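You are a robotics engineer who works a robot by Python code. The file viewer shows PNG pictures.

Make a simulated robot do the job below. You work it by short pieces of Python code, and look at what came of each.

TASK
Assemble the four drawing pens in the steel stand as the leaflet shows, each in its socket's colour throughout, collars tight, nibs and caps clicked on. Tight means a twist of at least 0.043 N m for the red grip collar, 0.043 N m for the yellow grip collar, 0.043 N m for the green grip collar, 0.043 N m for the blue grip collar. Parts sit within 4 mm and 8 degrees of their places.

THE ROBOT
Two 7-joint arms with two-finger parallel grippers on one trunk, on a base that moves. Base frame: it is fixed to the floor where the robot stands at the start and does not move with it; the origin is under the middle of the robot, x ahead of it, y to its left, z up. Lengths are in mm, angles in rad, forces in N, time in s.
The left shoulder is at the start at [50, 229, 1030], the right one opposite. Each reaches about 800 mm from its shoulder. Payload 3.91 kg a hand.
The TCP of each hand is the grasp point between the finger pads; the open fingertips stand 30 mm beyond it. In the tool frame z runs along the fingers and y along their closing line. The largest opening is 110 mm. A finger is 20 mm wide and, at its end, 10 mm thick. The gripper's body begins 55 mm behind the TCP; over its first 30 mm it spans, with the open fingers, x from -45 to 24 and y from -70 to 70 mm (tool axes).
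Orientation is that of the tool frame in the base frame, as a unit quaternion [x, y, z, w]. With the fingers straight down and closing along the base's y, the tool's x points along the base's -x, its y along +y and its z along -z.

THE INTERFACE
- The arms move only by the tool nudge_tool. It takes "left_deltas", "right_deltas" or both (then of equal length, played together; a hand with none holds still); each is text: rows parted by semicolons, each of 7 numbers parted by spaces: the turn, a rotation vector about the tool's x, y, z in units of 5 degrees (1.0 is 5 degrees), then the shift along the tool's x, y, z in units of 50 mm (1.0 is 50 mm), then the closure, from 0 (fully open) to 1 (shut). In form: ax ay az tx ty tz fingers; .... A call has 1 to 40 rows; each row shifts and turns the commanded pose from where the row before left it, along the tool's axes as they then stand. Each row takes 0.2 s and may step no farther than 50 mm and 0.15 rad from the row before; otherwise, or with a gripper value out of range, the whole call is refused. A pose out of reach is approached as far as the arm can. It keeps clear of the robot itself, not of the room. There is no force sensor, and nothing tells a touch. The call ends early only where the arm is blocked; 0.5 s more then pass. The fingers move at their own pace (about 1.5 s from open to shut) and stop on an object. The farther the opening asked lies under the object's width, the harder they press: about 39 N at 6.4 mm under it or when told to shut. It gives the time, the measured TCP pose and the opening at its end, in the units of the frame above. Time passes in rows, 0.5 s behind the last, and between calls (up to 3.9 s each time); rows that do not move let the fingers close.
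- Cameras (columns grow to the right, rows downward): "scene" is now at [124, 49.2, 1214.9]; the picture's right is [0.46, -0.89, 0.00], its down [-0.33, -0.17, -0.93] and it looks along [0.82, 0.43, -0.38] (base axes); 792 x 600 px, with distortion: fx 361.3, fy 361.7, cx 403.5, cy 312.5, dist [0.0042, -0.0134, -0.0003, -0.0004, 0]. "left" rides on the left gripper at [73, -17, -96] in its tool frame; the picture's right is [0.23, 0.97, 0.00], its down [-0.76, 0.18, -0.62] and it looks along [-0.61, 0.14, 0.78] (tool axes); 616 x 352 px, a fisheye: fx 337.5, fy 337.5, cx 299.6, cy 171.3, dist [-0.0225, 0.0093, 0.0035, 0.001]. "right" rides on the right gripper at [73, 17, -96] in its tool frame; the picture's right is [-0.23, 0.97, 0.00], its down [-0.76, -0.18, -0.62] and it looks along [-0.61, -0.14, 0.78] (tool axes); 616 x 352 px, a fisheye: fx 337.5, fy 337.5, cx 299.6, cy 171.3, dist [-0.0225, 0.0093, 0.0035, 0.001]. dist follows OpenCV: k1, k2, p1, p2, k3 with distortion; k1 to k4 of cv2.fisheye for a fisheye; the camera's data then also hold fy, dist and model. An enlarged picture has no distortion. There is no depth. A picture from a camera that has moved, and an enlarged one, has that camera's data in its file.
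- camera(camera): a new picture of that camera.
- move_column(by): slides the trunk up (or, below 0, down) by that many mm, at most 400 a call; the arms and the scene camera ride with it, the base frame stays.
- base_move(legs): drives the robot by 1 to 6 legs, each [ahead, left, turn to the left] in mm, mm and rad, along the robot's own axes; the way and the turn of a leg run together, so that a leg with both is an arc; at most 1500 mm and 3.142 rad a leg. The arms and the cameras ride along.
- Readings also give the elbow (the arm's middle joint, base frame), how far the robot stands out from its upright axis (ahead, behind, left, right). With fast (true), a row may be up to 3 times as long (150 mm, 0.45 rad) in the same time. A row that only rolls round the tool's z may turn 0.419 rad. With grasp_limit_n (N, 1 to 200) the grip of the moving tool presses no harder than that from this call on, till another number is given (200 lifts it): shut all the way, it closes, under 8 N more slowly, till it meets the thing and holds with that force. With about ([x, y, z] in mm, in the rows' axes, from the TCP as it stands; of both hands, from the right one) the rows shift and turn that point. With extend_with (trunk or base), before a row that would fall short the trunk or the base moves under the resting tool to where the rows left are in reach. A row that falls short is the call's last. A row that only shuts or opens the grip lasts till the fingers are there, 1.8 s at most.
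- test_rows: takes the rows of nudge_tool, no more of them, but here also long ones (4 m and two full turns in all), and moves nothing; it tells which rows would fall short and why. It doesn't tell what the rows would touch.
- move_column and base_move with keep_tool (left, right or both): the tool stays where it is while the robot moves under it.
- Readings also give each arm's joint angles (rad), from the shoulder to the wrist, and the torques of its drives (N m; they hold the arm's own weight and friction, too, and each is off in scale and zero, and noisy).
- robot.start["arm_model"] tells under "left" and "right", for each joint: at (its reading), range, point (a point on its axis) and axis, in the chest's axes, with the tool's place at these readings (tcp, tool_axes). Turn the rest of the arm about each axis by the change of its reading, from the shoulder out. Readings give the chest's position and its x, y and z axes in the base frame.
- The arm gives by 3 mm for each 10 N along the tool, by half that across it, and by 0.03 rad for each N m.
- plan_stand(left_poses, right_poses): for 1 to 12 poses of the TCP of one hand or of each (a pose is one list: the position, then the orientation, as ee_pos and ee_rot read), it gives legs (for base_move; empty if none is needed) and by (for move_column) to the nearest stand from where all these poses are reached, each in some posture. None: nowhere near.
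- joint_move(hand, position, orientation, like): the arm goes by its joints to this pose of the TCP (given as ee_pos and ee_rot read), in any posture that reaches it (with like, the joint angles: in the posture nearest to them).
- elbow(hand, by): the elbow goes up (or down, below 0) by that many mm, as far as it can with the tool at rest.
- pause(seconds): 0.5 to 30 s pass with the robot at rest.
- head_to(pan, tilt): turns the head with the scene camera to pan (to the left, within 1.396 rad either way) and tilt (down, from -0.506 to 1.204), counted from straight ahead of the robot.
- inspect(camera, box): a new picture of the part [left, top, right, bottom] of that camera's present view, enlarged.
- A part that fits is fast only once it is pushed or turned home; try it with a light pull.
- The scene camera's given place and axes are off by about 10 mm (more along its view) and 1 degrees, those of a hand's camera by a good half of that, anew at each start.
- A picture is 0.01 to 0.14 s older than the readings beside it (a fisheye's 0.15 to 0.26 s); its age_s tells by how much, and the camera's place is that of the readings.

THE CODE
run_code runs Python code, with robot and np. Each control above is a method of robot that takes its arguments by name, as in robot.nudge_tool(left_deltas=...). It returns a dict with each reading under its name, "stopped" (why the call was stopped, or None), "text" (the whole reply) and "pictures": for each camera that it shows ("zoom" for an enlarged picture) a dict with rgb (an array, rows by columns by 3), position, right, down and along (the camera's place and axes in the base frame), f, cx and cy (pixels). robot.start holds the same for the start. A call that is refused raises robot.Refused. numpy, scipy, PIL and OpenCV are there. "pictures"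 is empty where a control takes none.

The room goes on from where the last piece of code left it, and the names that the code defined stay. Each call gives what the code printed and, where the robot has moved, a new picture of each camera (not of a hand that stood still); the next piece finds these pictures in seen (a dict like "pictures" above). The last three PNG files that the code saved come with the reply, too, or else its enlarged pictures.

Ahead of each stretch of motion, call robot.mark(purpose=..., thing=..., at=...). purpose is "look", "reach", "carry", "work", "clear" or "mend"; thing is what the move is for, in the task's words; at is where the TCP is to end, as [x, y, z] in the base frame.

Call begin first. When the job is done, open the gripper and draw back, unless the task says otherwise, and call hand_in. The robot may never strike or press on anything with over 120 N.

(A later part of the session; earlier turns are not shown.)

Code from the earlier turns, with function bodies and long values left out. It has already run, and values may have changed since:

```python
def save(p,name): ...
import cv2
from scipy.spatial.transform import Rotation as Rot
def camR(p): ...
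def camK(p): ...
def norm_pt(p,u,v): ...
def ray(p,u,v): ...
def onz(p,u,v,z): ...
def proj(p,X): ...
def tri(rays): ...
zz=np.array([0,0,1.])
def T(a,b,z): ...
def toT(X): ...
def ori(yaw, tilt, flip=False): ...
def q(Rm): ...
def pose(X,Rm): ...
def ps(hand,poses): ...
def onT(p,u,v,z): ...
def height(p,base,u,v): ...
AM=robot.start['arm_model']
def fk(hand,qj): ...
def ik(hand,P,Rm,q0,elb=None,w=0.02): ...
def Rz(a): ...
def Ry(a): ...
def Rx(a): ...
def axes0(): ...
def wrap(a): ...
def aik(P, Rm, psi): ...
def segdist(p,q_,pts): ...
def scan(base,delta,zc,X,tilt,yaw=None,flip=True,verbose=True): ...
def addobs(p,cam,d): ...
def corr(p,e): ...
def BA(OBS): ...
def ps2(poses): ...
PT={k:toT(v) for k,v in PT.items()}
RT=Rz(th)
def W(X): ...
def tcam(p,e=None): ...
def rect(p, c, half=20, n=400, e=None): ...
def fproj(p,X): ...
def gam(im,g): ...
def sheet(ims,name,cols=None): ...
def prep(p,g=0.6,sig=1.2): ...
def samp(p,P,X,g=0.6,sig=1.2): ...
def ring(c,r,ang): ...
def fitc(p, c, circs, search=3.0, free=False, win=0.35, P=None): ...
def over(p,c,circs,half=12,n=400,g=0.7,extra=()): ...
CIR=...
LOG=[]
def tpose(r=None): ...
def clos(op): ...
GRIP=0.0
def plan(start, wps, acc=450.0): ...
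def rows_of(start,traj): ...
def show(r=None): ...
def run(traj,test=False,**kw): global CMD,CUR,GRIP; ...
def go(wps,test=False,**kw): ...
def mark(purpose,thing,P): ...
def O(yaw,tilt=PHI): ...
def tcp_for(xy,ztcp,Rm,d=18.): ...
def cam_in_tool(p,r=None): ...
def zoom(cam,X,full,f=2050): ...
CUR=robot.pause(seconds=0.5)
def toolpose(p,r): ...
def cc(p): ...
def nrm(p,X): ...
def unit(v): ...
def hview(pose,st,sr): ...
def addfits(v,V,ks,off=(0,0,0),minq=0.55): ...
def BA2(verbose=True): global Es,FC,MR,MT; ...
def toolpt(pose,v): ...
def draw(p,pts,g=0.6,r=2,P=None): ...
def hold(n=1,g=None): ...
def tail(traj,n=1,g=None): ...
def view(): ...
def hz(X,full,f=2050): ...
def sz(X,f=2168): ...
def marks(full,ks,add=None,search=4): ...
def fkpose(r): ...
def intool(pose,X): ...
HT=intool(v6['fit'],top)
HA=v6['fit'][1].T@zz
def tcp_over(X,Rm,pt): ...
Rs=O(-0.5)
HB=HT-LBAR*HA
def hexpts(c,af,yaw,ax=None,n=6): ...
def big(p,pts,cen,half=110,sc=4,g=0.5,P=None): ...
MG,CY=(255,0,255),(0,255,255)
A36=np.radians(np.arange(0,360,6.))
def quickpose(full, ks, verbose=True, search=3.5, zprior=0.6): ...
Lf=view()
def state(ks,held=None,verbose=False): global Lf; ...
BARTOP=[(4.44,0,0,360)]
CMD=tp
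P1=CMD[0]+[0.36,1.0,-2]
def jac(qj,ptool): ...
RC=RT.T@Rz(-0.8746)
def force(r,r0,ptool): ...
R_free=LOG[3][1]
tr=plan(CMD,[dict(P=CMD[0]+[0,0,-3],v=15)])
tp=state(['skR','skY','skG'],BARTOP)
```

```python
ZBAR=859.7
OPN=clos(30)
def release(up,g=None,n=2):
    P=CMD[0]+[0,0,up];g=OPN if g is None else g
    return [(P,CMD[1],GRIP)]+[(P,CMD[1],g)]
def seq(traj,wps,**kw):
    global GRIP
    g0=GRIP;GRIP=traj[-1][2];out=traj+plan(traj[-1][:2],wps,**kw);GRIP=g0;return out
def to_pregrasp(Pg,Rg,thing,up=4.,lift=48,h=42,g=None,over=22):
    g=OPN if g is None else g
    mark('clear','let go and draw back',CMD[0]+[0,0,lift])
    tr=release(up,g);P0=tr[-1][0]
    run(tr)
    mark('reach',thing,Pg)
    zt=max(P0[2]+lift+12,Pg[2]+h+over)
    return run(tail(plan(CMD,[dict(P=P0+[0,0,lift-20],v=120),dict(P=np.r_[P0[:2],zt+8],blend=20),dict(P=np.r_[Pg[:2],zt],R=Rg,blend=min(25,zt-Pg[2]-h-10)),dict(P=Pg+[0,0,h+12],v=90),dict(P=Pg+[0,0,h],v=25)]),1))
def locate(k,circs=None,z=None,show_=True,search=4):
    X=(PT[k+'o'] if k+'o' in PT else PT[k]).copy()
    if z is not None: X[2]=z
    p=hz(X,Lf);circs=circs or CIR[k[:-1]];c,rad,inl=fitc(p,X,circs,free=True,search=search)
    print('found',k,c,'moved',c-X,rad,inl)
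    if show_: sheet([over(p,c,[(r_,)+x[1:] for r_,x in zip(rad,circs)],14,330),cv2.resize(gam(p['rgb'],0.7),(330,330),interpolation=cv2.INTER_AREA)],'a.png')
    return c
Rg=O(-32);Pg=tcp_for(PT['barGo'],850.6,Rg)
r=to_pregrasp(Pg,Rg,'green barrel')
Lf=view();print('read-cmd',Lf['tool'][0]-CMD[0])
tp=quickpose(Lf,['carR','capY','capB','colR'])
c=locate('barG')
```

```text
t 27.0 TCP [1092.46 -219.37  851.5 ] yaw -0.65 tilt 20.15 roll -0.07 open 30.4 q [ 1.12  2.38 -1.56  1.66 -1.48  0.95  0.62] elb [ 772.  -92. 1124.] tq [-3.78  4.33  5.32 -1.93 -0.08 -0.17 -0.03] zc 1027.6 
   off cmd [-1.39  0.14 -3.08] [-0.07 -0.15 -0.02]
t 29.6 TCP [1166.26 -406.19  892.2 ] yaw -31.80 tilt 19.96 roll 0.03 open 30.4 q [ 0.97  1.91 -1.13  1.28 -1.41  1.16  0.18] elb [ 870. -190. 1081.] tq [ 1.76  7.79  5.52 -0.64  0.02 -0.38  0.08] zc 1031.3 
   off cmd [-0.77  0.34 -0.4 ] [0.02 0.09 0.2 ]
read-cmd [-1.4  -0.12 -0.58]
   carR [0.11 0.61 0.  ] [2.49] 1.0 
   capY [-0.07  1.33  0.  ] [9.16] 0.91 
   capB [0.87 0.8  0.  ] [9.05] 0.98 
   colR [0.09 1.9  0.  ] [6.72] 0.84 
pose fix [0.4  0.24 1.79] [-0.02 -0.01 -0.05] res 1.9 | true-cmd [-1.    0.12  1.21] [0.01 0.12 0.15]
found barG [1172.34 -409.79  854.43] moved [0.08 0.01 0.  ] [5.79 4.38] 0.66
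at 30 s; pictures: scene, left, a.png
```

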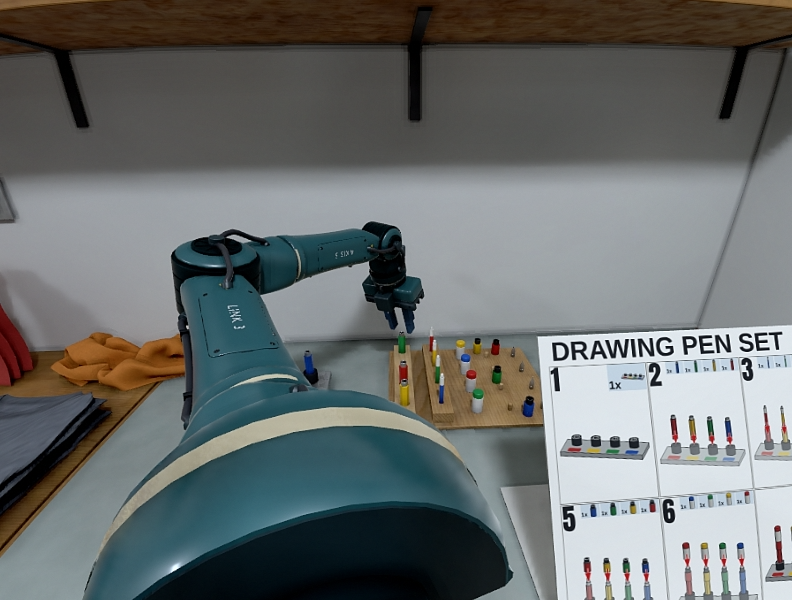

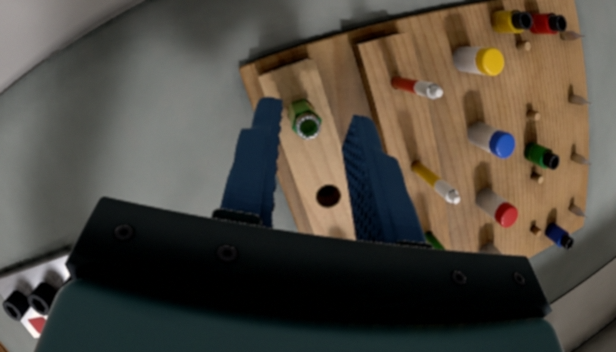

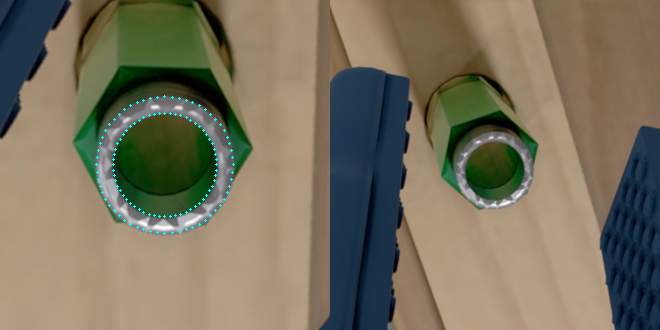

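```python
def sync(tp,gain=(1,1,0.5),gr=0.7):
    global CMD
    d=Rot.from_matrix(tp[1]@CMD[1].T).as_rotvec()
    CMD=(CMD[0]+np.array(gain)*(tp[0]-CMD[0]),Rot.from_rotvec(gr*d).as_matrix()@CMD[1])
def grasp(c,ztcp,Rg,thing,lim,d=18.,v=50):
    Pg=tcp_for(c,ztcp,Rg,d);mark('reach',thing,Pg)
    tr=plan(CMD,[dict(P=Pg+[0,0,max(6,(CMD[0][2]-ztcp)*0.6)],R=Rg,v=v,blend=6),dict(P=Pg+[0,0,6],v=v),dict(P=Pg,v=22)])
    return run(tail(tail(tr,1),1,1.0),grasp_limit_n=lim)
def held_top(X,circs,ks,search=2.5):
    global HT,HA,Lf
    Lf=view();t=quickpose(Lf,ks,False) if ks else Lf['tool']
    p=hz(X,Lf);c=fitc(p,X,circs,free=True,search=search);HT=intool(t,c[0]);HA=t[1].T@zz
    print('held',c[0],'moved',c[0]-X,c[1],c[2],'HT',HT);return p,c
def carry(Xt,Rs,thing,HB,zfoot,pull=24,gap=4.,sink=25):
    Ph=tcp_over(np.array(Xt)+[0,0,gap],Rs,HB);mark('carry',thing,Ph-[0,0,sink])
    P0=CMD[0];zt=max(zfoot-(Rs@HB)[2],Ph[2]+24);z0=max(zfoot-(CMD[1]@HB)[2],P0[2]+pull+14)
    return run(tail(plan(CMD,[dict(P=P0+[0,0,pull],v=60),dict(P=np.r_[P0[:2],max(z0,zt)+6],v=140,blend=min(25,max(z0,zt)+6-P0[2]-pull)),dict(P=np.r_[Ph[:2],zt],R=Rs,blend=12),dict(P=Ph+[0,0,12],v=70),dict(P=Ph,v=22)]),2))
sync(tp)
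r=grasp(c,850.6,Rg,'green barrel',22)
p,cg=held_top(c,BARTOP,['carR','capY','capB','colR'])
HB=HT-68.5*HA
if 12.5<r['left_opening']<14.2:
    r=carry(PT['skGo'],Rs,'green barrel',HB,872)
    tp=state(['skR','skY'],BARTOP,True)
    def hexcheck(k):
        bot=toolpt(tp,HB);print('foot',bot-PT[k])
        z=hz(PT[k]+[0,0,25],Lf);zs=sz(PT[k]+[0,0,15],3500)
        pts=[(hexpts(bot,13.5,-0.01),MG),(hexpts(PT[k],16.7,-0.01),CY),(ring(PT[k],13.7,A36),CY)]
        sheet([big(z,pts,PT[k],150,1.6),big(zs,pts,PT[k],100,2.4)],'a.png');return bot-PT[k]
    off=hexcheck('skGo')
```

```text
t 32.4 TCP [1168.7  -405.66  848.5 ] yaw -31.93 tilt 19.97 roll 0.12 open 13.7 q [ 0.96  1.89 -1.24  1.28 -1.38  1.03  0.17] elb [ 875. -194. 1080.] tq [ 2.03  8.22  5.25 -1.41 -0.04 -0.3   0.04] zc 1031.3 
   off cmd [ 1.6   0.86 -2.1 ] [-0.06  0.14  0.07]
pose fix [ 0.48 -0.36  0.48] [ 0.02 -0.05 -0.03] res 2.7 | true-cmd [ 1.91  0.06 -1.44] [-0.07  0.08  0.13]
held [1172.78 -408.77  854.43] moved [0.45 1.02 0.  ] [4.45] 0.97 HT [ 5.96 -0.01 -3.44]
t 36.7 TCP [1098.38 -163.65  876.4 ] yaw -0.31 tilt 20.03 roll -0.03 open 13.7 q [ 1.22  2.45 -1.55  1.55 -1.44  1.05  0.43] elb [ 752.  -72. 1110.] tq [-5.81  3.46  5.67 -1.62 -0.1  -0.27  0.06] zc 1030.9 
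   off cmd [ 2.29 -0.01 -3.03] [0.03 0.02 0.19]
   skR [ 0.93 -0.97  0.  ] [13.83] 0.96 
   skY [ 0.96 -0.8   0.  ] [13.85] 1.0 
pose fix [-0.88  0.74  0.38] [ 0.01  0.   -0.  ] res 0.2 | true-cmd [ 1.09  0.55 -2.44] [ 0.06 -0.03  0.15]
held top [1101.58 -163.16  882.26] [4.44] 0.9 slip in tool [-0.01  0.06 -0.  ]
foot [1.12 0.62 1.56]
at 37 s; pictures: scene, left, a.png
```

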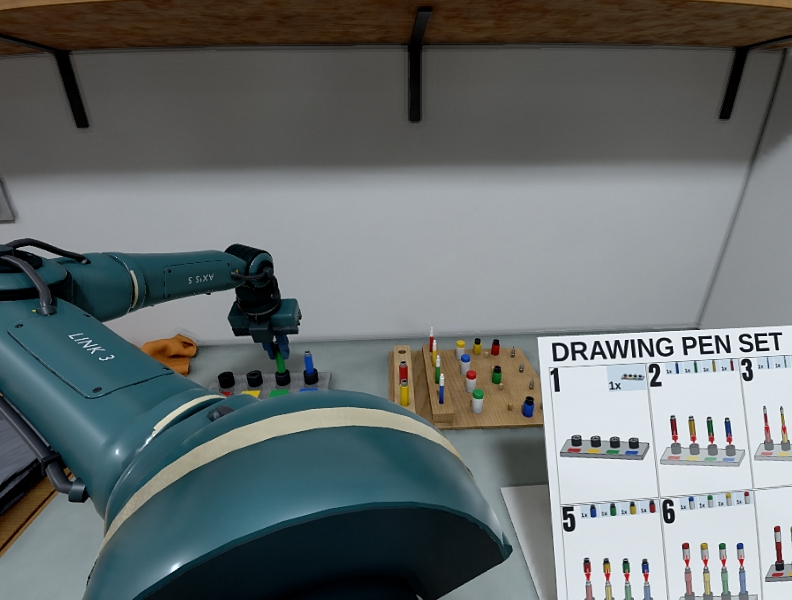

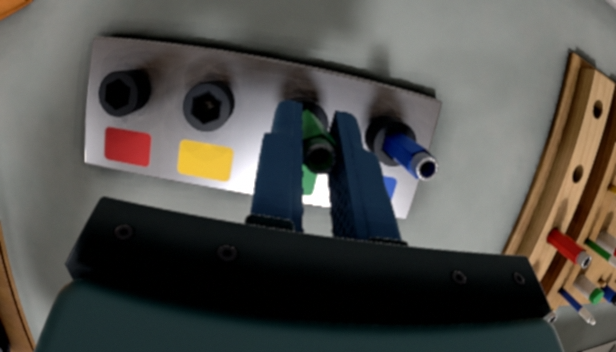

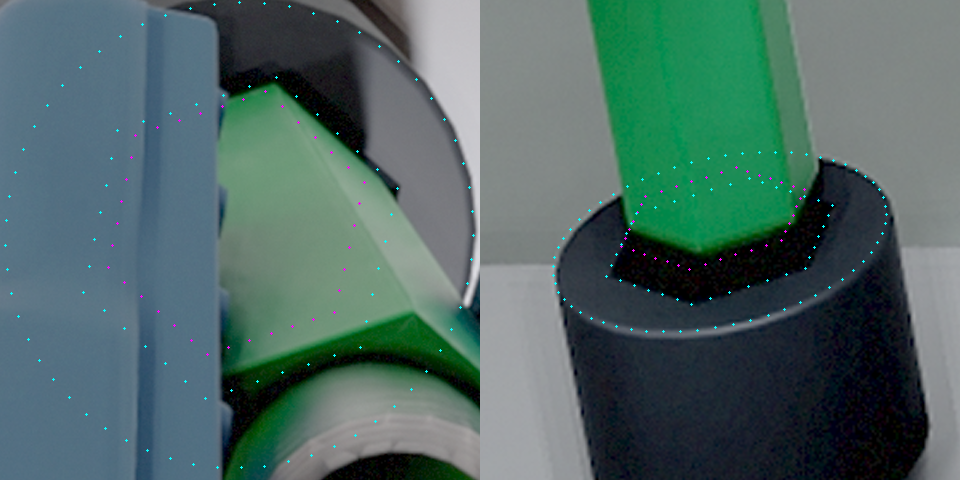

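```python
def fk2(r):
    P,R,_=fk('left',np.array(r['left_joint angles']));return RC@P+[367.4,-343.4,1029.6],RC@R
for i,(c,r) in enumerate(LOG):
    P,R=fk2(r);print(i+1,'fk-cmd',P-c[0],'read-cmd',tpose(r)[0]-c[0],'read-fk',tpose(r)[0]-P,'rot',np.degrees(Rot.from_matrix(R@c[1].T).as_rotvec()),r['trunk travel left (down, up)'],r['chest position'],r['robot x, y, heading'],r['right_ee_pos'])
```

```text
1 fk-cmd [ 2.35 -0.6  -1.99] read-cmd [ 2.34 -0.87 -2.7 ] read-fk [-0.01 -0.27 -0.71] rot [ 0.27 -0.02 -0.  ] [-249.0, 254.0] [478.3, -159.3, 1029.7] [474.9, -157.6, -0.873] [399.5, -598.7, 1033.4]
2 fk-cmd [ 0.19  1.49 -0.73] read-cmd [0.49 3.29 1.5 ] read-fk [0.3  1.8  2.23] rot [-0.01  0.14  0.04] [-249.0, 254.0] [476.6, -158.5, 1030.0] [474.9, -157.6, -0.873] [399.5, -598.8, 1033.4]
3 fk-cmd [0.17 1.75 1.1 ] read-cmd [ 0.    2.35 -0.05] read-fk [-0.17  0.6  -1.16] rot [ 0.16  0.1  -0.06] [-249.0, 254.0] [478.2, -158.7, 1028.9] [474.9, -157.6, -0.873] [399.5, -598.7, 1033.4]
4 fk-cmd [-0.11 -1.7   1.9 ] read-cmd [-0.59 -1.08  0.71] read-fk [-0.48  0.62 -1.18] rot [-0.01 -0.08 -0.08] [-249.0, 254.0] [478.2, -158.7, 1028.9] [474.9, -157.6, -0.873] [399.5, -598.7, 1033.5]
5 fk-cmd [-0.89 -0.13  1.24] read-cmd [-0.13  0.53  0.92] read-fk [ 0.76  0.66 -0.32] rot [-0.02 -0.05 -0.02] [-249.0, 254.0] [477.4, -159.1, 1028.5] [474.9, -157.6, -0.873] [399.6, -598.7, 1033.5]
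6 fk-cmd [-0.35  0.11  2.69] read-cmd [-0.3  -0.14  1.22] read-fk [ 0.04 -0.24 -1.48] rot [ 0.01 -0.31  0.07] [-249.0, 254.0] [477.2, -159.3, 1028.6] [474.9, -157.6, -0.873] [399.3, -598.9, 1033.4]
7 fk-cmd [0.21 0.2  4.8 ] read-cmd [-0.53 -0.14  4.12] read-fk [-0.74 -0.34 -0.68] rot [-0.13 -0.53  0.08] [-249.0, 254.0] [477.1, -158.5, 1027.9] [474.9, -157.6, -0.873] [399.4, -599.8, 1033.6]
8 fk-cmd [-1.03  0.1  -0.09] read-cmd [-1.39  0.14 -3.08] read-fk [-0.36  0.04 -2.99] rot [ 0.02 -0.01  0.04] [-249.0, 254.0] [476.7, -158.4, 1027.6] [474.9, -157.6, -0.873] [399.6, -600.8, 1033.5]
9 fk-cmd [-0.87  0.6  -1.34] read-cmd [-0.77  0.34 -0.4 ] read-fk [ 0.1  -0.26  0.94] rot [-0.01  0.1   0.24] [-249.0, 254.0] [477.5, -158.2, 1031.3] [474.9, -157.6, -0.873] [399.7, -600.7, 1033.5]
10 fk-cmd [ 1.45 -0.06 -1.38] read-cmd [ 1.6   0.86 -2.1 ] read-fk [ 0.15  0.92 -0.72] rot [-0.09  0.08  0.16] [-249.0, 254.0] [477.5, -158.2, 1031.3] [474.9, -157.6, -0.873] [399.7, -600.7, 1033.4]
11 fk-cmd [ 1.8  -0.15 -3.15] read-cmd [ 2.29 -0.01 -3.03] read-fk [0.5  0.13 0.13] rot [0.14 0.01 0.1 ] [-249.0, 254.0] [476.9, -158.6, 1030.9] [474.9, -157.6, -0.873] [399.7, -600.7, 1033.4]
at 37 s; pictures: none, as the robot has not moved
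```

```python
def insert(off,down,first,ks,circs,press=2.0,v=22,fmax=7):
    global tp
    r0=CUR;z0=tp[0][2]
    P1=CMD[0]+[-off[0],-off[1],-0.6]
    run(tail(plan(CMD,[dict(P=P1,v=8),dict(P=P1+[0,0,-(first-0.6)],v=15)]),1))
    F=force(CUR,r0,HB);tp=state(ks,circs);went=z0-tp[0][2];print('F',F,'went',round(went,2),'of',first)
    if F[2]>fmax or went<first-2.8: print('HELD UP');return False
    run(tail(plan(CMD,[dict(P=CMD[0]+[0,0,-(down-went-2)],v=v*1.5),dict(P=CMD[0]+[0,0,-(down-went+press)],v=15)]),1))
    F=force(CUR,r0,HB);tp=state(ks,circs);print('F',F,'went',round(z0-tp[0][2],2),'of',round(down,2));return True
ok=insert((1.5,0.55),toolpt(tp,HT)[2]-ZBAR,8,['skR','skY'],BARTOP)
save(sz(PT['skGo']+[0,0,15],3000),'a.png')
```

```text
t 37.8 TCP [1096.01 -163.77  869.7 ] yaw -0.37 tilt 20.32 roll -0.22 open 13.7 q [ 1.23  2.46 -1.57  1.57 -1.45  1.03  0.44] elb [ 749.  -69. 1108.] tq [-4.87  3.19  4.62 -1.17  0.18  0.23 -0.01] zc 1030.9 
   off cmd [ 1.43  0.41 -1.73] [ 0.22 -0.27  0.13]
pose fix [-0.65 -0.06  1.76] [ 0.02  0.   -0.01] res 0.7 | true-cmd [0.53 0.67 0.11] [ 0.09 -0.24  0.13]
held top [1099.51 -163.6   876.82] [4.44] 0.9 slip in tool [-0.01  0.06 -0.  ]
F [1.78 0.3  1.99] went 5.45 of 8
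t 38.9 TCP [1094.57 -163.32  854.  ] yaw -0.25 tilt 20.56 roll -0.26 open 13.7 q [ 1.24  2.44 -1.62  1.57 -1.47  0.99  0.45] elb [ 752.  -72. 1104.] tq [-4.56  1.77  2.98  0.2   0.52  0.44  0.02] zc 1031.0 
   off cmd [-0.02  0.86  1.68] [ 0.26 -0.51  0.25]
pose fix [ 0.58 -0.18  0.17] [ 0.   -0.   -0.01] res 0.3 | true-cmd [0.62 0.58 1.58] [ 0.25 -0.46  0.2 ]
held top [1099.57 -163.69  859.2 ] [4.43] 0.9 slip in tool [-0.01  0.06 -0.  ]
F [1.84 1.46 7.29] went 23.09 of 22.56
at 39 s; pictures: scene, left, a.png
```

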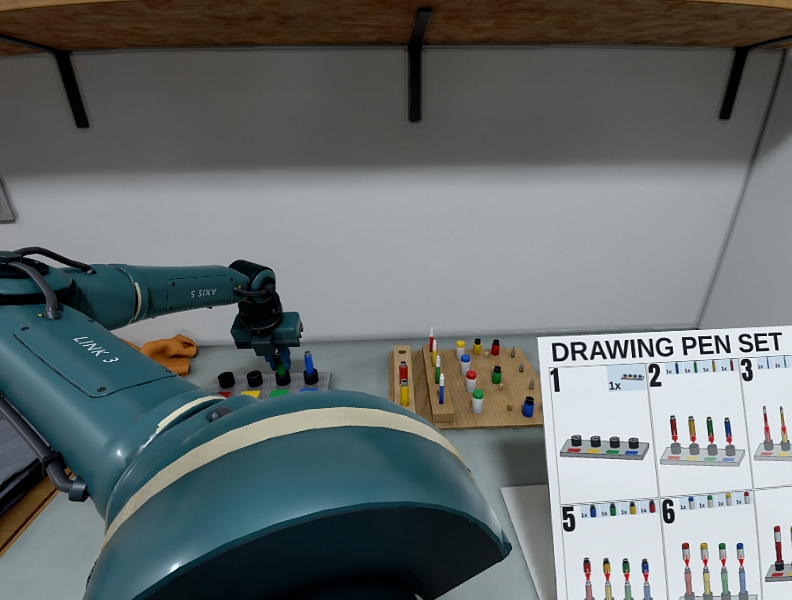

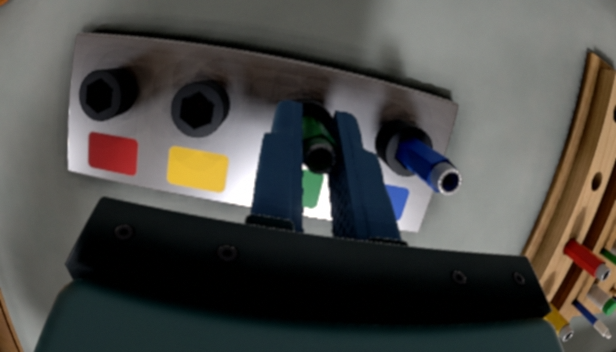

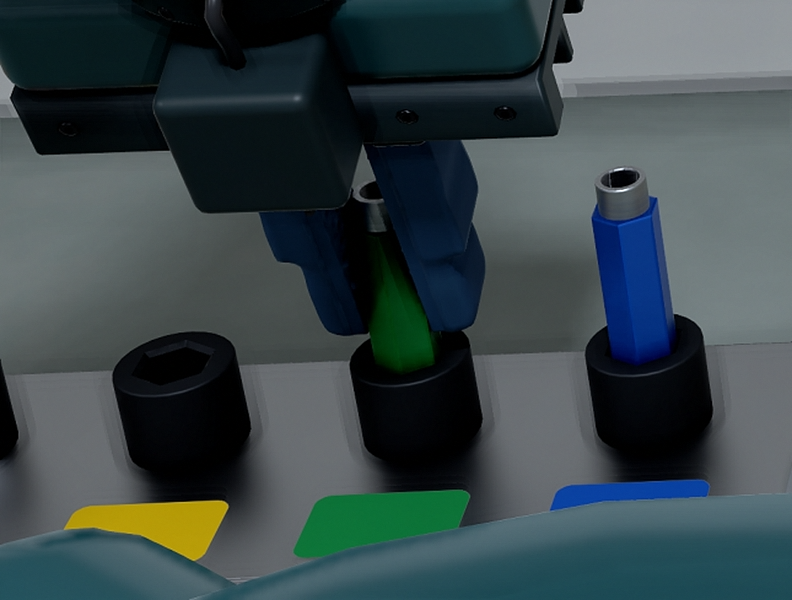

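```python
PT['barYo']=PT['barY']+(PT['barRo']-PT['barR']);PT['carBo']=PT['carB']+(PT['carGo']-PT['carG']);PT['colYo']=PT['colY']+(PT['colRo']-PT['colR'])
CMD=(CMD[0]+[0.3,0.3,-0.5],CMD[1])
Rg=O(-32);Pg=tcp_for(PT['barYo'],850.6,Rg)
r=to_pregrasp(Pg,Rg,'yellow barrel',up=3)
Lf=view();print('read-cmd',Lf['tool'][0]-CMD[0],'fk-cmd',fk2(CUR)[0]-CMD[0])
tp=quickpose(Lf,['carB','capG','colB','barR'])
c=locate('barY')
```

```text
t 39.6 TCP [1093.63 -164.88  854.2 ] yaw -0.35 tilt 19.87 roll 0.17 open 29.5 q [ 1.24  2.44 -1.62  1.57 -1.46  1.    0.45] elb [ 752.  -72. 1104.] tq [-5.73  3.59  5.74 -1.96  0.   -0.23 -0.03] zc 1030.8 
   off cmd [-1.25 -0.99 -0.62] [-0.16  0.18  0.15]
t 42.7 TCP [ 986.24 -401.77  889.9 ] yaw -32.07 tilt 20.22 roll 0.20 open 29.5 q [ 1.05  2.31 -1.24  2.12 -1.53  1.05  0.66] elb [ 791. -108. 1136.] tq [-1.4   4.58  4.95 -1.55 -0.22 -0.31  0.06] zc 1029.2 
   off cmd [-0.25 -1.13 -2.7 ] [-0.26 -0.04 -0.07]
read-cmd [-0.45 -1.37 -2.5 ] fk-cmd [ 0.28 -1.58 -2.41]
   carB [0.9  1.58 0.  ] [2.45] 0.95 
   capG [0.78 2.94 0.  ] [8.98] 1.0 
   colB [2.2 3.2 0. ] [6.62] 0.18 BAD
   barR [-0.98 -0.17  0.  ] [5.77 4.31] 1.0 
pose fix [0.29 0.39 4.37] [-0.04 -0.   -0.03] res 0.8 | true-cmd [-0.16 -0.98  1.87] [-0.32 -0.03 -0.09]
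found barY [ 991.89 -403.91  854.46] moved [0.17 0.01 0.  ] [5.88 4.42] 0.78
at 43 s; pictures: scene, left, a.png
```

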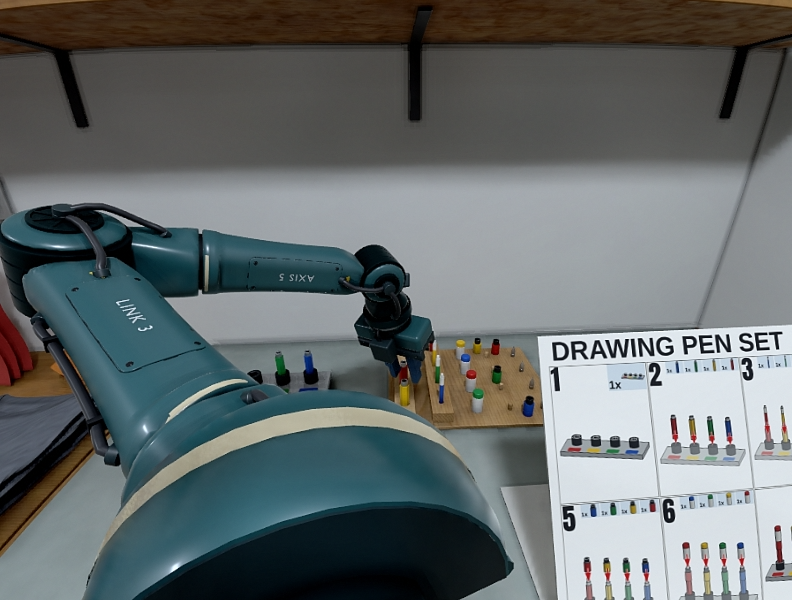

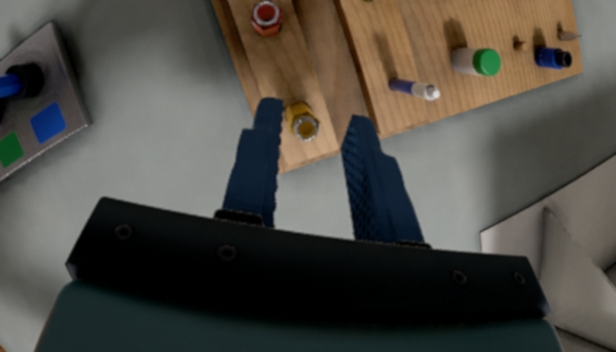

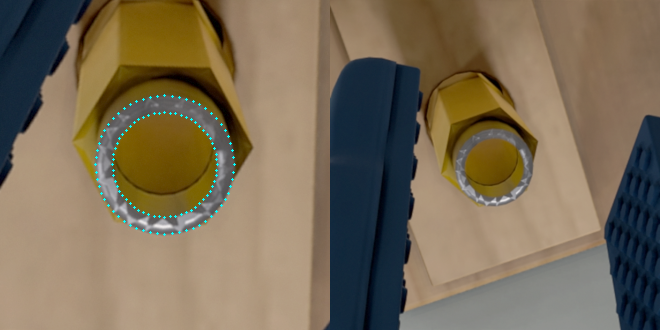

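```python
for i in range(2):
    CUR=robot.pause(seconds=0.5);Lf=view();print('read-cmd',Lf['tool'][0]-CMD[0],'fk-cmd',fk2(CUR)[0]-CMD[0],Lf['age_s'],CUR['left_joint torques'])
    tp=quickpose(Lf,['carB','capG','barR','barY'],False,zprior=2)
c=locate('barY')
```

```text
read-cmd [-0.38 -1.19 -2.17] fk-cmd [ 0.28 -1.58 -2.41] 0.223 [-1.07, 4.94, 4.89, -1.35, -0.14, -0.26, 0.01]
pose fix [ 0.53 -0.83  0.24] [-0.   -0.   -0.02] res 1.2 | true-cmd [ 0.15 -2.02 -1.93] [-0.3  -0.05 -0.03]
read-cmd [-0.38 -1.2  -2.07] fk-cmd [ 0.28 -1.58 -2.41] 0.234 [-0.99, 4.8, 4.98, -1.63, -0.18, -0.31, 0.02]
pose fix [ 0.56 -0.75  0.3 ] [-0.   -0.   -0.02] res 1.2 | true-cmd [ 0.18 -1.95 -1.77] [-0.3  -0.06 -0.03]
found barY [ 991.82 -403.9   854.46] moved [0.09 0.02 0.  ] [5.89 4.43] 0.86
at 44 s; pictures: scene, a.png
```

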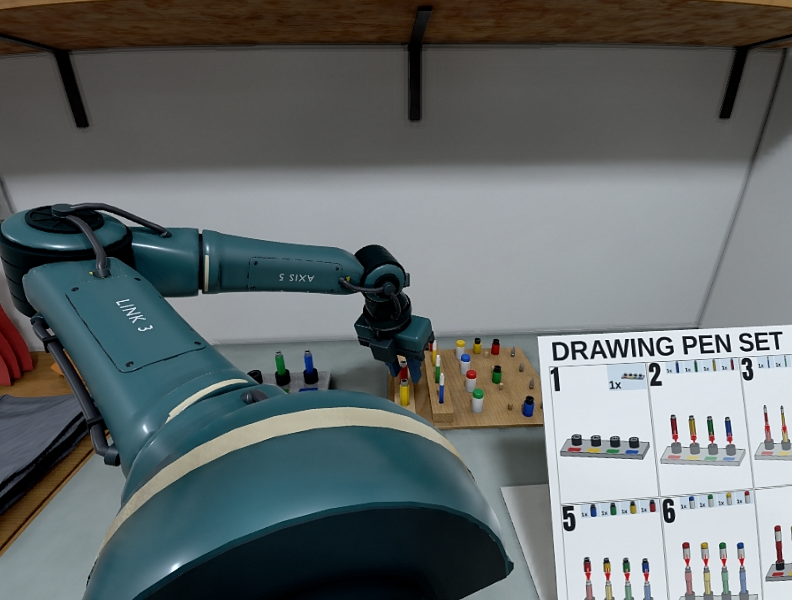

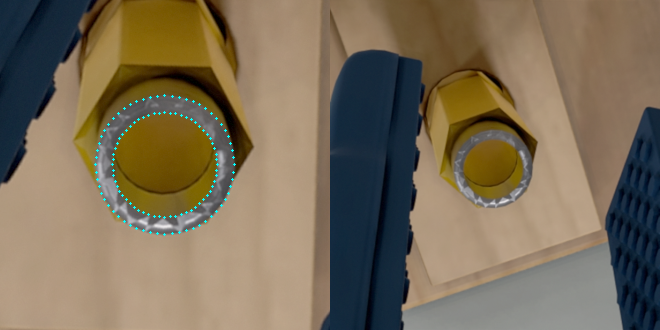

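```python
_tail=tail
def tail(traj,n=1,g=None): return _tail(traj,3 if g is None else n,g)
def grasp(c,ztcp,Rg,thing,lim,d=18.,v=50):
    Pg=tcp_for(c,ztcp,Rg,d);mark('reach',thing,Pg)
    tr=plan(CMD,[dict(P=Pg+[0,0,max(6,(CMD[0][2]-ztcp)*0.6)],R=Rg,v=v,blend=6),dict(P=Pg+[0,0,6],v=v),dict(P=Pg,v=22)])
    return run(_tail(_tail(tr,1),2,1.0),grasp_limit_n=lim)
def hexcheck(k):
    bot=toolpt(tp,HB);print('foot',bot-PT[k])
    z=hz(PT[k]+[0,0,25],Lf);zs=sz(PT[k]+[0,0,15],3500)
    pts=[(hexpts(bot,13.5,-0.01),MG),(hexpts(PT[k],16.7,-0.01),CY),(ring(PT[k],13.7,A36),CY)]
    sheet([big(z,pts,PT[k],150,1.6),big(zs,pts,PT[k],100,2.4)],'a.png');return bot-PT[k]
sync(tp,(0.7,0.7,0.7),0.5)
r=grasp(c,851,Rg,'yellow barrel',22)
p,cg=held_top(c,BARTOP,['carB','capG','barR'])
print('true-cmd',Lf['tool'][0]-CMD[0])
HB=HT-68.0*HA
if 12.5<r['left_opening']<14.2:
    r=carry(PT['skYo'],Rs,'yellow barrel',HB,872,gap=5)
    tp=state(['skR','skY'],BARTOP,True)
    off=hexcheck('skYo')
```

```text
t 46.8 TCP [ 987.84 -400.2   849.9 ] yaw -31.99 tilt 19.95 roll -0.24 open 13.6 q [ 1.05  2.27 -1.36  2.12 -1.63  0.96  0.72] elb [ 799. -114. 1125.] tq [-0.72  4.84  4.82 -1.11 -0.17 -0.25  0.01] zc 1029.3 
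   off cmd [ 1.26  0.42 -1.1 ] [ 0.26 -0.03  0.01]
pose fix [-0.27 -0.06  0.1 ] [-0.   -0.01 -0.08] res 0.8 | true-cmd [ 0.63 -0.1  -0.76] [ 0.18 -0.05 -0.08]
held [ 992.02 -403.84  854.46] moved [0.2  0.06 0.  ] [4.45] 0.98 HT [ 6.82  0.07 -2.01]
true-cmd [ 0.63 -0.1  -0.76]
t 51.5 TCP [1094.19 -106.46  881.8 ] yaw -0.79 tilt 19.89 roll -0.03 open 13.6 q [ 1.31  2.51 -1.56  1.44 -1.42  1.11  0.24] elb [ 732.  -60. 1091.] tq [-7.07  2.8   5.65 -1.73 -0.08 -0.34  0.02] zc 1029.6 
   off cmd [-1.06  0.67  0.86] [ 0.03  0.16 -0.29]
   skR [ 0.08 -0.59  0.  ] [13.83] 1.0 
   skY [ 0.19 -0.54  0.  ] [13.61] 0.44 BAD
pose fix [-0.07  0.57  0.04] [0. 0. 0.] res 0.1 | true-cmd [-1.46  1.4   1.23] [-0.04  0.18 -0.19]
held top [1099.55 -105.85  886.39] [4.46] 0.98 slip in tool [ 0.03 -0.03  0.01]
foot [-1.66  1.34  6.21]
at 52 s; pictures: scene, left, a.png
```

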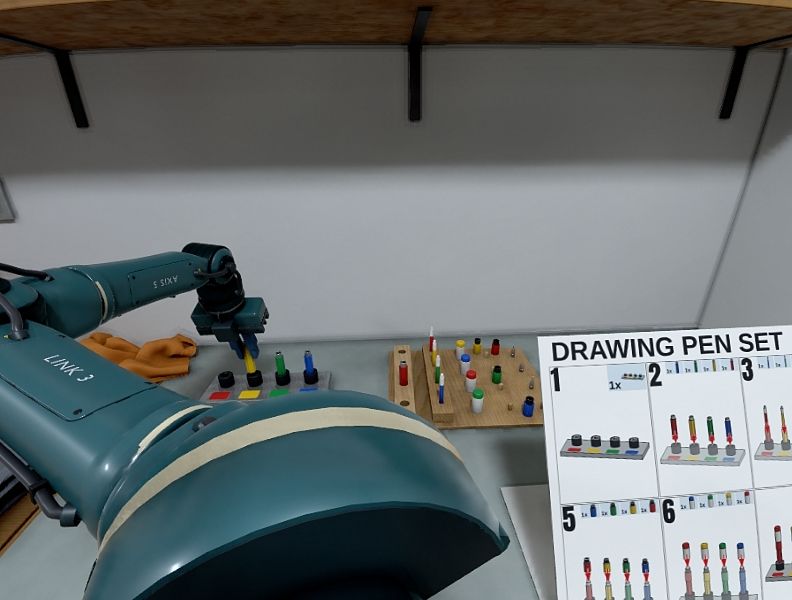

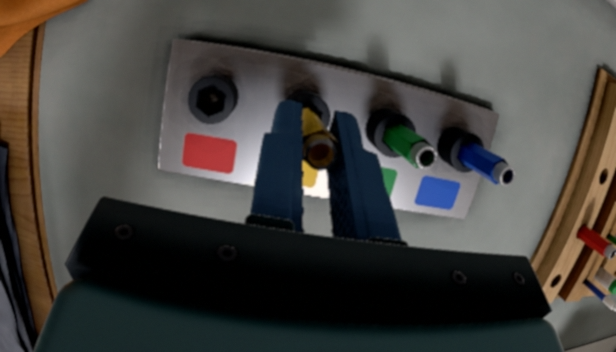

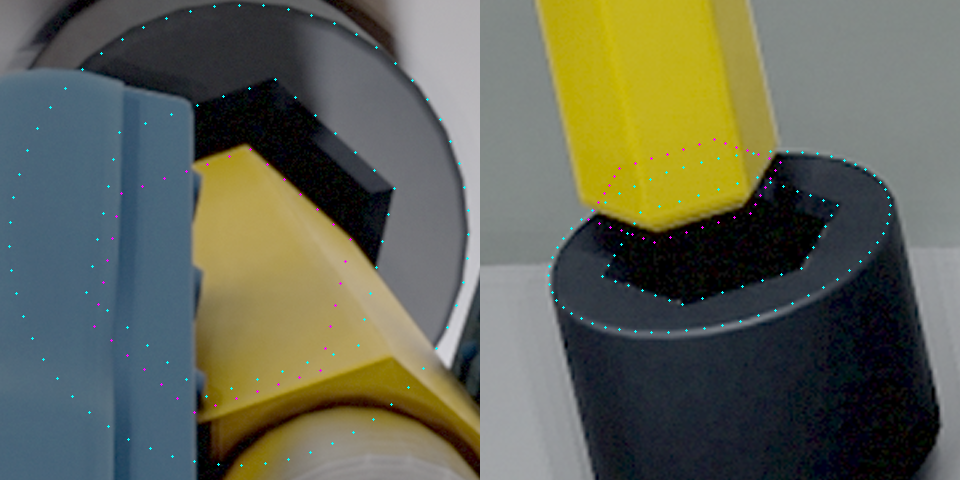

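```python
def adjust(off,dz,ks,circs,v=10):
    global tp
    old=tp[0].copy();d=np.array([-off[0],-off[1],-dz])
    run(tail(plan(CMD,[dict(P=CMD[0]+d,v=v)]),1));tp=state(ks,circs);print('asked',d,'got',tp[0]-old)
adjust((off[0]+0.2,off[1]),4.5,['skR'],BARTOP)
off=hexcheck('skYo')
```

```text
t 52.8 TCP [1095.65 -107.36  876.7 ] yaw -0.79 tilt 19.89 roll -0.03 open 13.6 q [ 1.31  2.5  -1.58  1.44 -1.42  1.1   0.24] elb [ 735.  -61. 1094.] tq [-7.    2.54  5.31 -1.34 -0.03 -0.3  -0.01] zc 1029.6 
   off cmd [-1.06  1.11  0.26] [ 0.03  0.16 -0.29]
pose fix [-0.16  0.54  0.04] [0. 0. 0.] res 0.0 | true-cmd [-1.39  1.44  0.3 ] [-0.01  0.15 -0.26]
held top [1101.08 -107.14  880.96] [4.46] 0.99 slip in tool [ 0.03 -0.03  0.01]
asked [ 1.46 -1.34 -4.5 ] got [ 1.54 -1.29 -5.43]
foot [-0.09  0.07  0.79]
at 53 s; pictures: scene, left, a.png
```

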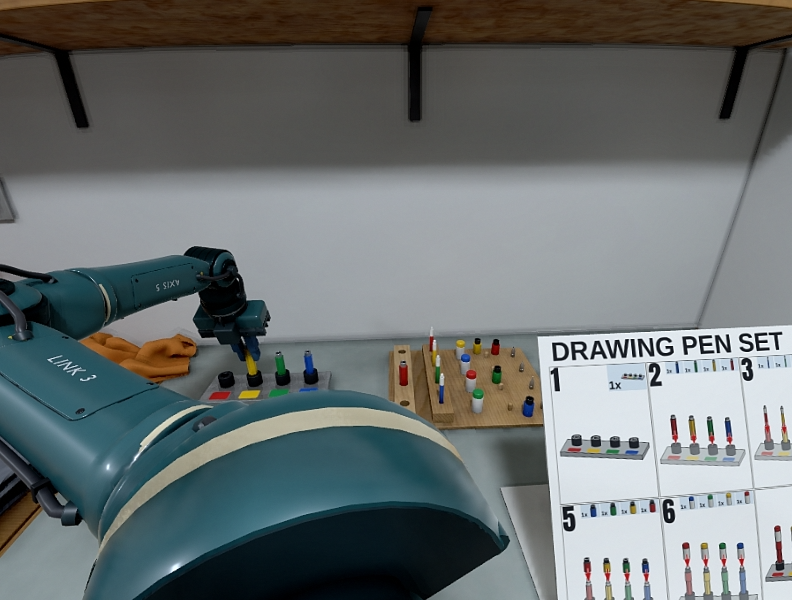

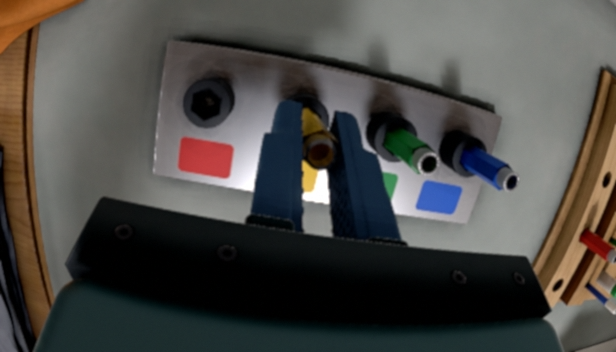

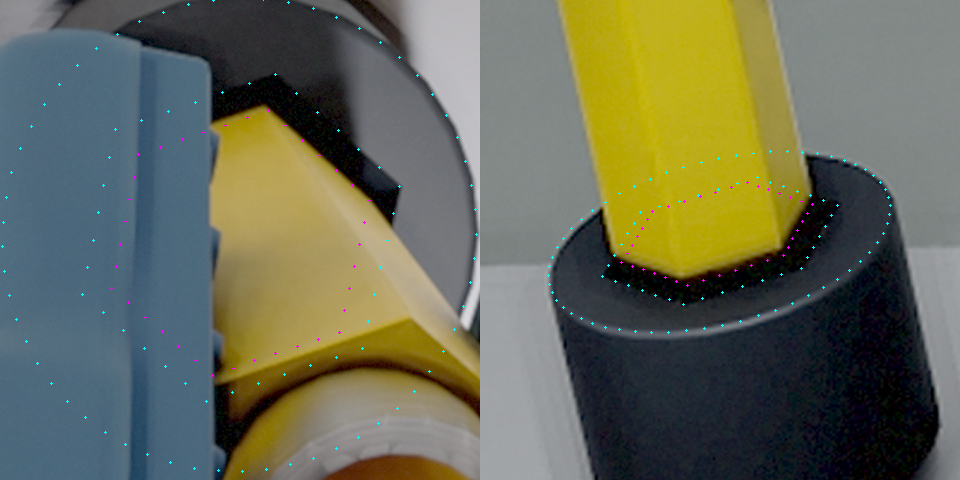

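```python
def push(down,press,ks,circs,off=(0,0),v=28,slow=12):
    global tp
    r0=CUR;z0=tp[0][2];P1=CMD[0]+[-off[0],-off[1],0]
    w=[dict(P=P1+[0,0,-min(4,down/3)],v=slow)]
    if down>10: w.append(dict(P=P1+[0,0,-(down-2)],v=v))
    w.append(dict(P=P1+[0,0,-(down+press)],v=slow))
    run(tail(plan(CMD,w),1))
    F=force(CUR,r0,HB);tp=state(ks,circs);print('F',F,'went',round(z0-tp[0][2],2),'of',round(down,2));return F
F=push(toolpt(tp,HT)[2]-859.4,2.2,['skR'],BARTOP)
print('top',toolpt(tp,HT))
if abs(toolpt(tp,HT)[2]-859.4)<1.8:
    sync(tp,(0.8,0.8,0),0)
    Rg=O(-32);Pg=tcp_for(PT['barRo'],850.6,Rg)
    r=to_pregrasp(Pg,Rg,'red barrel',up=2.5)
    Lf=view();tp=quickpose(Lf,['carG','capR','carY','colG'],zprior=1)
    c=locate('barR')
```

```text
t 54.9 TCP [1096.13 -107.03  853.1 ] yaw -0.68 tilt 20.00 roll 0.13 open 13.6 q [ 1.34  2.49 -1.64  1.44 -1.44  1.05  0.24] elb [ 739.  -57. 1081.] tq [-7.2   3.24  4.   -1.73 -0.44 -0.06  0.  ] zc 1029.6 
   off cmd [-0.58  1.44  0.42] [-0.13  0.06 -0.18]
pose fix [-0.46  0.12  0.04] [0. 0. 0.] res 0.0 | true-cmd [-1.61  1.64  0.7 ] [-0.18 -0.05 -0.18]
held top [1100.84 -106.92  857.62] [4.45] 0.98 slip in tool [ 0.03 -0.03  0.01]
F [-0.27 -1.92  2.75] went 23.36 of 21.56
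top [1100.81 -106.95  857.62]
t 55.7 TCP [1094.95 -106.71  856.7 ] yaw -0.22 tilt 20.00 roll 0.21 open 30.8 q [ 1.33  2.49 -1.64  1.44 -1.44  1.05  0.26] elb [ 737.  -58. 1082.] tq [-7.33  2.37  5.69 -0.87 -0.09 -0.34  0.  ] zc 1029.6 
   off cmd [-0.46  0.45  1.52] [-0.21  0.06  0.28]
t 59.4 TCP [1048.61 -404.26  891.3 ] yaw -31.99 tilt 19.95 roll -0.24 open 30.8 q [ 1.08  2.18 -1.24  1.86 -1.5   1.11  0.51] elb [ 820. -128. 1111.] tq [ 0.    5.38  5.8  -1.21 -0.09 -0.27  0.03] zc 1029.6 
   off cmd [ 1.79 -1.71 -1.3 ] [ 0.26 -0.03  0.01]
   carG [ 0.4 -0.7  0. ] [2.52] 0.98 
   capR [ 0.46 -0.7   0.  ] [9.21] 1.0 
   carY [4.2  2.31 0.  ] [6.14] 0.23 BAD
   colG [ 0.32 -1.19  0.  ] [6.79] 0.89 
pose fix [-0.54  0.47 -0.43] [0.02 0.   0.02] res 0.9 | true-cmd [ 1.29 -1.68 -2.3 ] [ 0.11 -0.04  0.04]
found barR [1051.82 -406.06  854.46] moved [-0.23 -0.24  0.  ] [5.86 4.41] 0.67
at 59 s; pictures: scene, left, a.png
```

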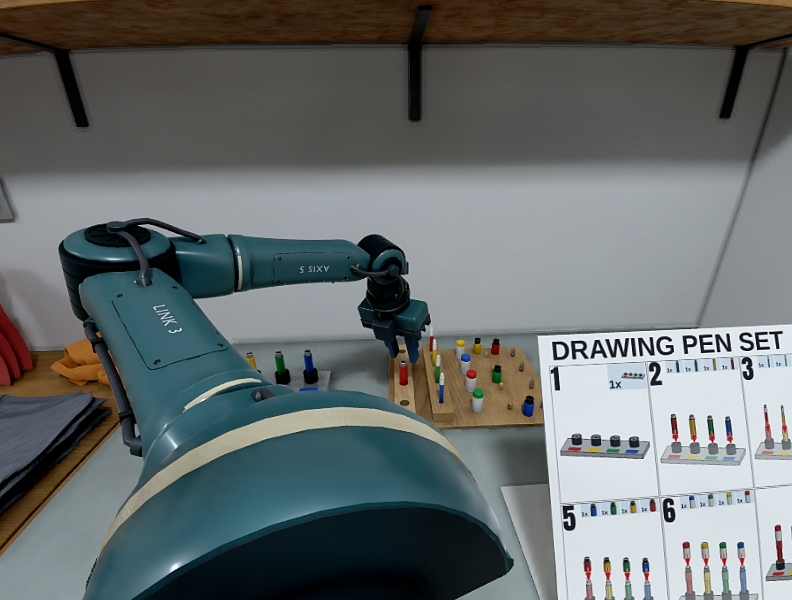

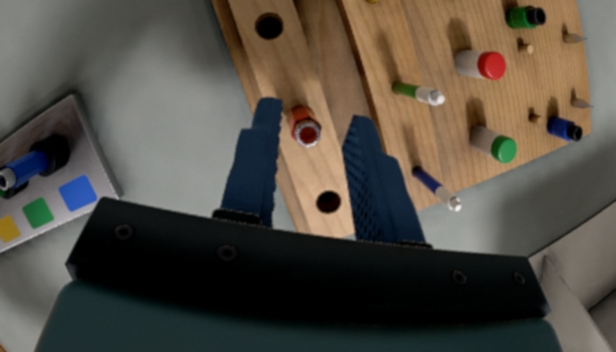

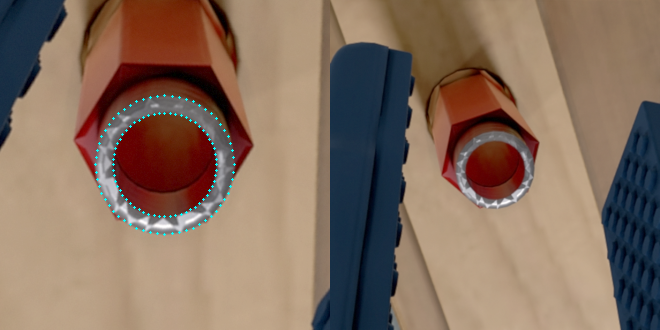

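```python
MFF=np.linalg.inv(np.array([[1.003,-0.005,0],[0.002,1.005,-0.006],[0,0.007,1.]]))
def rows_of(start,traj):
    P,R=start;rows=[]
    for p,r,g in traj:
        rv=Rot.from_matrix(R.T@r).as_rotvec()/np.radians(5);d=R.T@(MFF@(p-P))/50
        rows.append(' '.join('%.5f'%x for x in [*rv,*d])+' %.4f'%np.clip(g,0,1));P,R=p,r
    return '; '.join(rows)
sync(tp,(1,1,0.8),0)
r=grasp(c,851,Rg,'red barrel',22)
p,cg=held_top(c,BARTOP,['carG','capR','colG'])
HB=HT-68.0*HA
Ph=tcp_over(PT['skRo']+[0,0,5],Rs,HB)
go([dict(P=CMD[0]+[0,0,90]),dict(P=Ph+[0,0,55],R=Rs),dict(P=Ph-[0,0,28])],test=True)
if 12.5<r['left_opening']<14.2:
    r=carry(PT['skRo'],Rs,'red barrel',HB,872,gap=5)
    Lf=view()
    for k,s_ in zip('YGB',('skYo','skGo','skBo')): PT['pb'+k+'o']=np.r_[PT[s_][:2],859.3]
    CIR['pb']=CIR['bar']
    for k in ('pbY','pbG','pbB'): locate(k,show_=False)
    CIR['skp']=[(13.7,0,-75,75)]
    X=PT['skRo'];z=hz(X,Lf);print(fitc(z,X,CIR['skp'],search=3)[0]-X)
    tp=Lf['tool'];print(tp[0]-CMD[0]);off=hexcheck('skRo')
```

```text
t 62.4 TCP [1046.15 -402.9   852.3 ] yaw -31.99 tilt 19.95 roll -0.24 open 13.5 q [ 1.1   2.16 -1.37  1.89 -1.57  1.    0.55] elb [ 826. -131. 1104.] tq [-0.08  4.67  5.51 -1.16 -0.08 -0.27 -0.02] zc 1029.8 
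   off cmd [-0.44 -0.12  1.3 ] [ 0.26 -0.03  0.01]
pose fix [-0.13  0.55 -0.46] [ 0.    0.01 -0.02] res 0.3 | true-cmd [-0.75  0.7   0.79] [0.2  0.   0.04]
held [1051.56 -405.78  854.46] moved [-0.26  0.28  0.  ] [4.46] 1.0 HT [ 7.31  0.1  -0.19]
16 rows; every row is in reach
t 67.3 TCP [1094.84  -51.18  881.2 ] yaw -0.41 tilt 19.81 roll -0.10 open 13.5 q [ 1.38  2.52 -1.57  1.28 -1.42  1.16  0.06] elb [ 730.  -51. 1076.] tq [-8.23  1.25  5.68 -1.15  0.04 -0.33  0.05] zc 1029.9 
   off cmd [ 0.35 -0.14 -1.29] [0.1  0.24 0.09]
found pbY [1101.49 -107.11  859.3 ] moved [0.47 0.36 0.  ] [5.77 4.45] 0.67
found pbG [1101.05 -163.14  859.3 ] moved [0.51 0.4  0.  ] [5.85 4.42] 0.89
found pbB [1100.79 -218.92  859.3 ] moved [0.76 0.41 0.  ] [5.8 4.4] 0.81
[-0.45 -1.91  0.  ]
[ 0.28 -0.26 -1.46]
foot [ 0.02 -0.18  3.52]
at 67 s; pictures: scene, left, a.png
```

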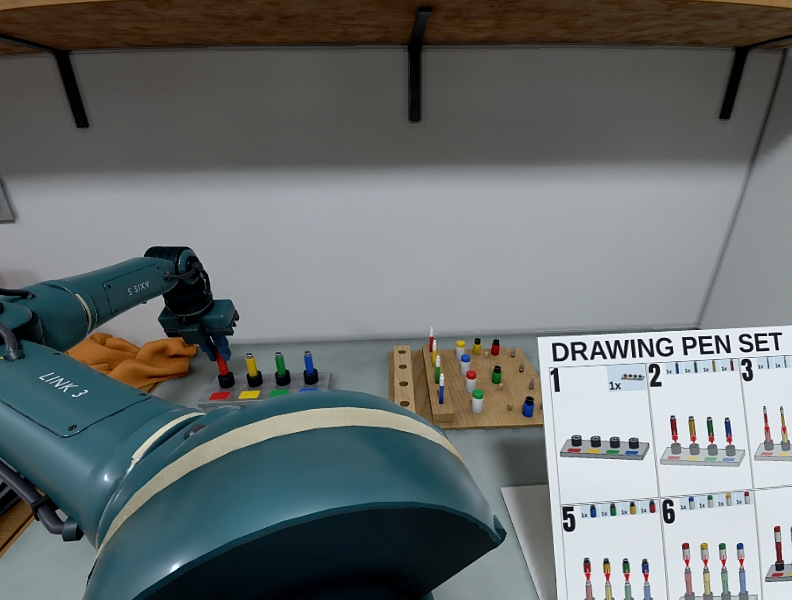

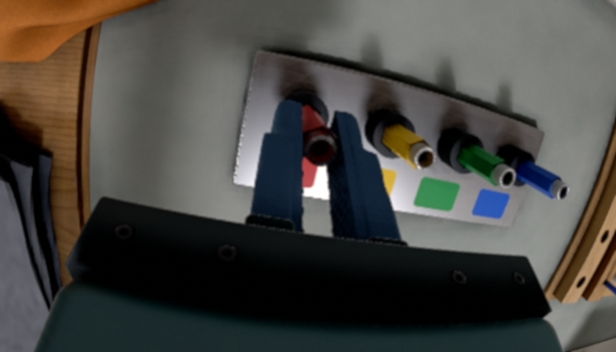

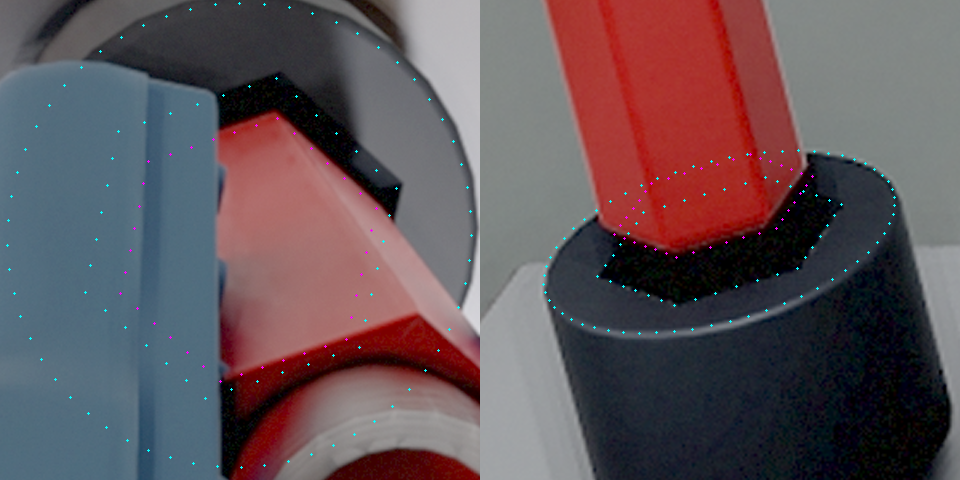

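```python
tp=state(['pbY','pbG','pbB'],BARTOP);off=toolpt(tp,HB)-PT['skRo'];print(off)
F=push(toolpt(tp,HT)[2]-859.0,2.5,['pbY','pbG','pbB'],BARTOP,off=(0,-0.35))
print('top',toolpt(tp,HT))
zs=sz(PT['skYo']+[0,-28,25],2168);save(zs,'a.png')
```

```text
pose fix [-0.44 -0.33  0.02] [-0.01  0.   -0.05] res 1.3 | true-cmd [-0.16 -0.6  -1.43] [0.06 0.23 0.05]
held top [1101.15  -51.8   883.71] [4.46] 0.94 slip in tool [0.   0.01 0.  ]
[-0.42 -0.52  3.54]
t 69.4 TCP [1094.98  -51.36  855.8 ] yaw -0.41 tilt 19.81 roll -0.10 open 13.5 q [ 1.42  2.51 -1.64  1.28 -1.44  1.11  0.06] elb [ 733.  -54. 1065.] tq [-8.2   1.48  4.56 -0.57 -0.02 -0.18  0.03] zc 1029.9 
   off cmd [ 0.49 -0.67  0.52] [0.1  0.24 0.09]
pose fix [ 0.01 -0.57 -0.29] [ 0.01  0.   -0.03] res 0.8 | true-cmd [ 0.1  -1.02  0.24] [0.03 0.17 0.05]
held top [1101.4   -51.87  858.18] [4.46] 0.93 slip in tool [-0.    0.01 -0.  ]
F [-0.06 -0.26  2.68] went 25.54 of 24.71
top [1101.4   -51.86  858.18]
at 69 s; pictures: scene, left, a.png
```

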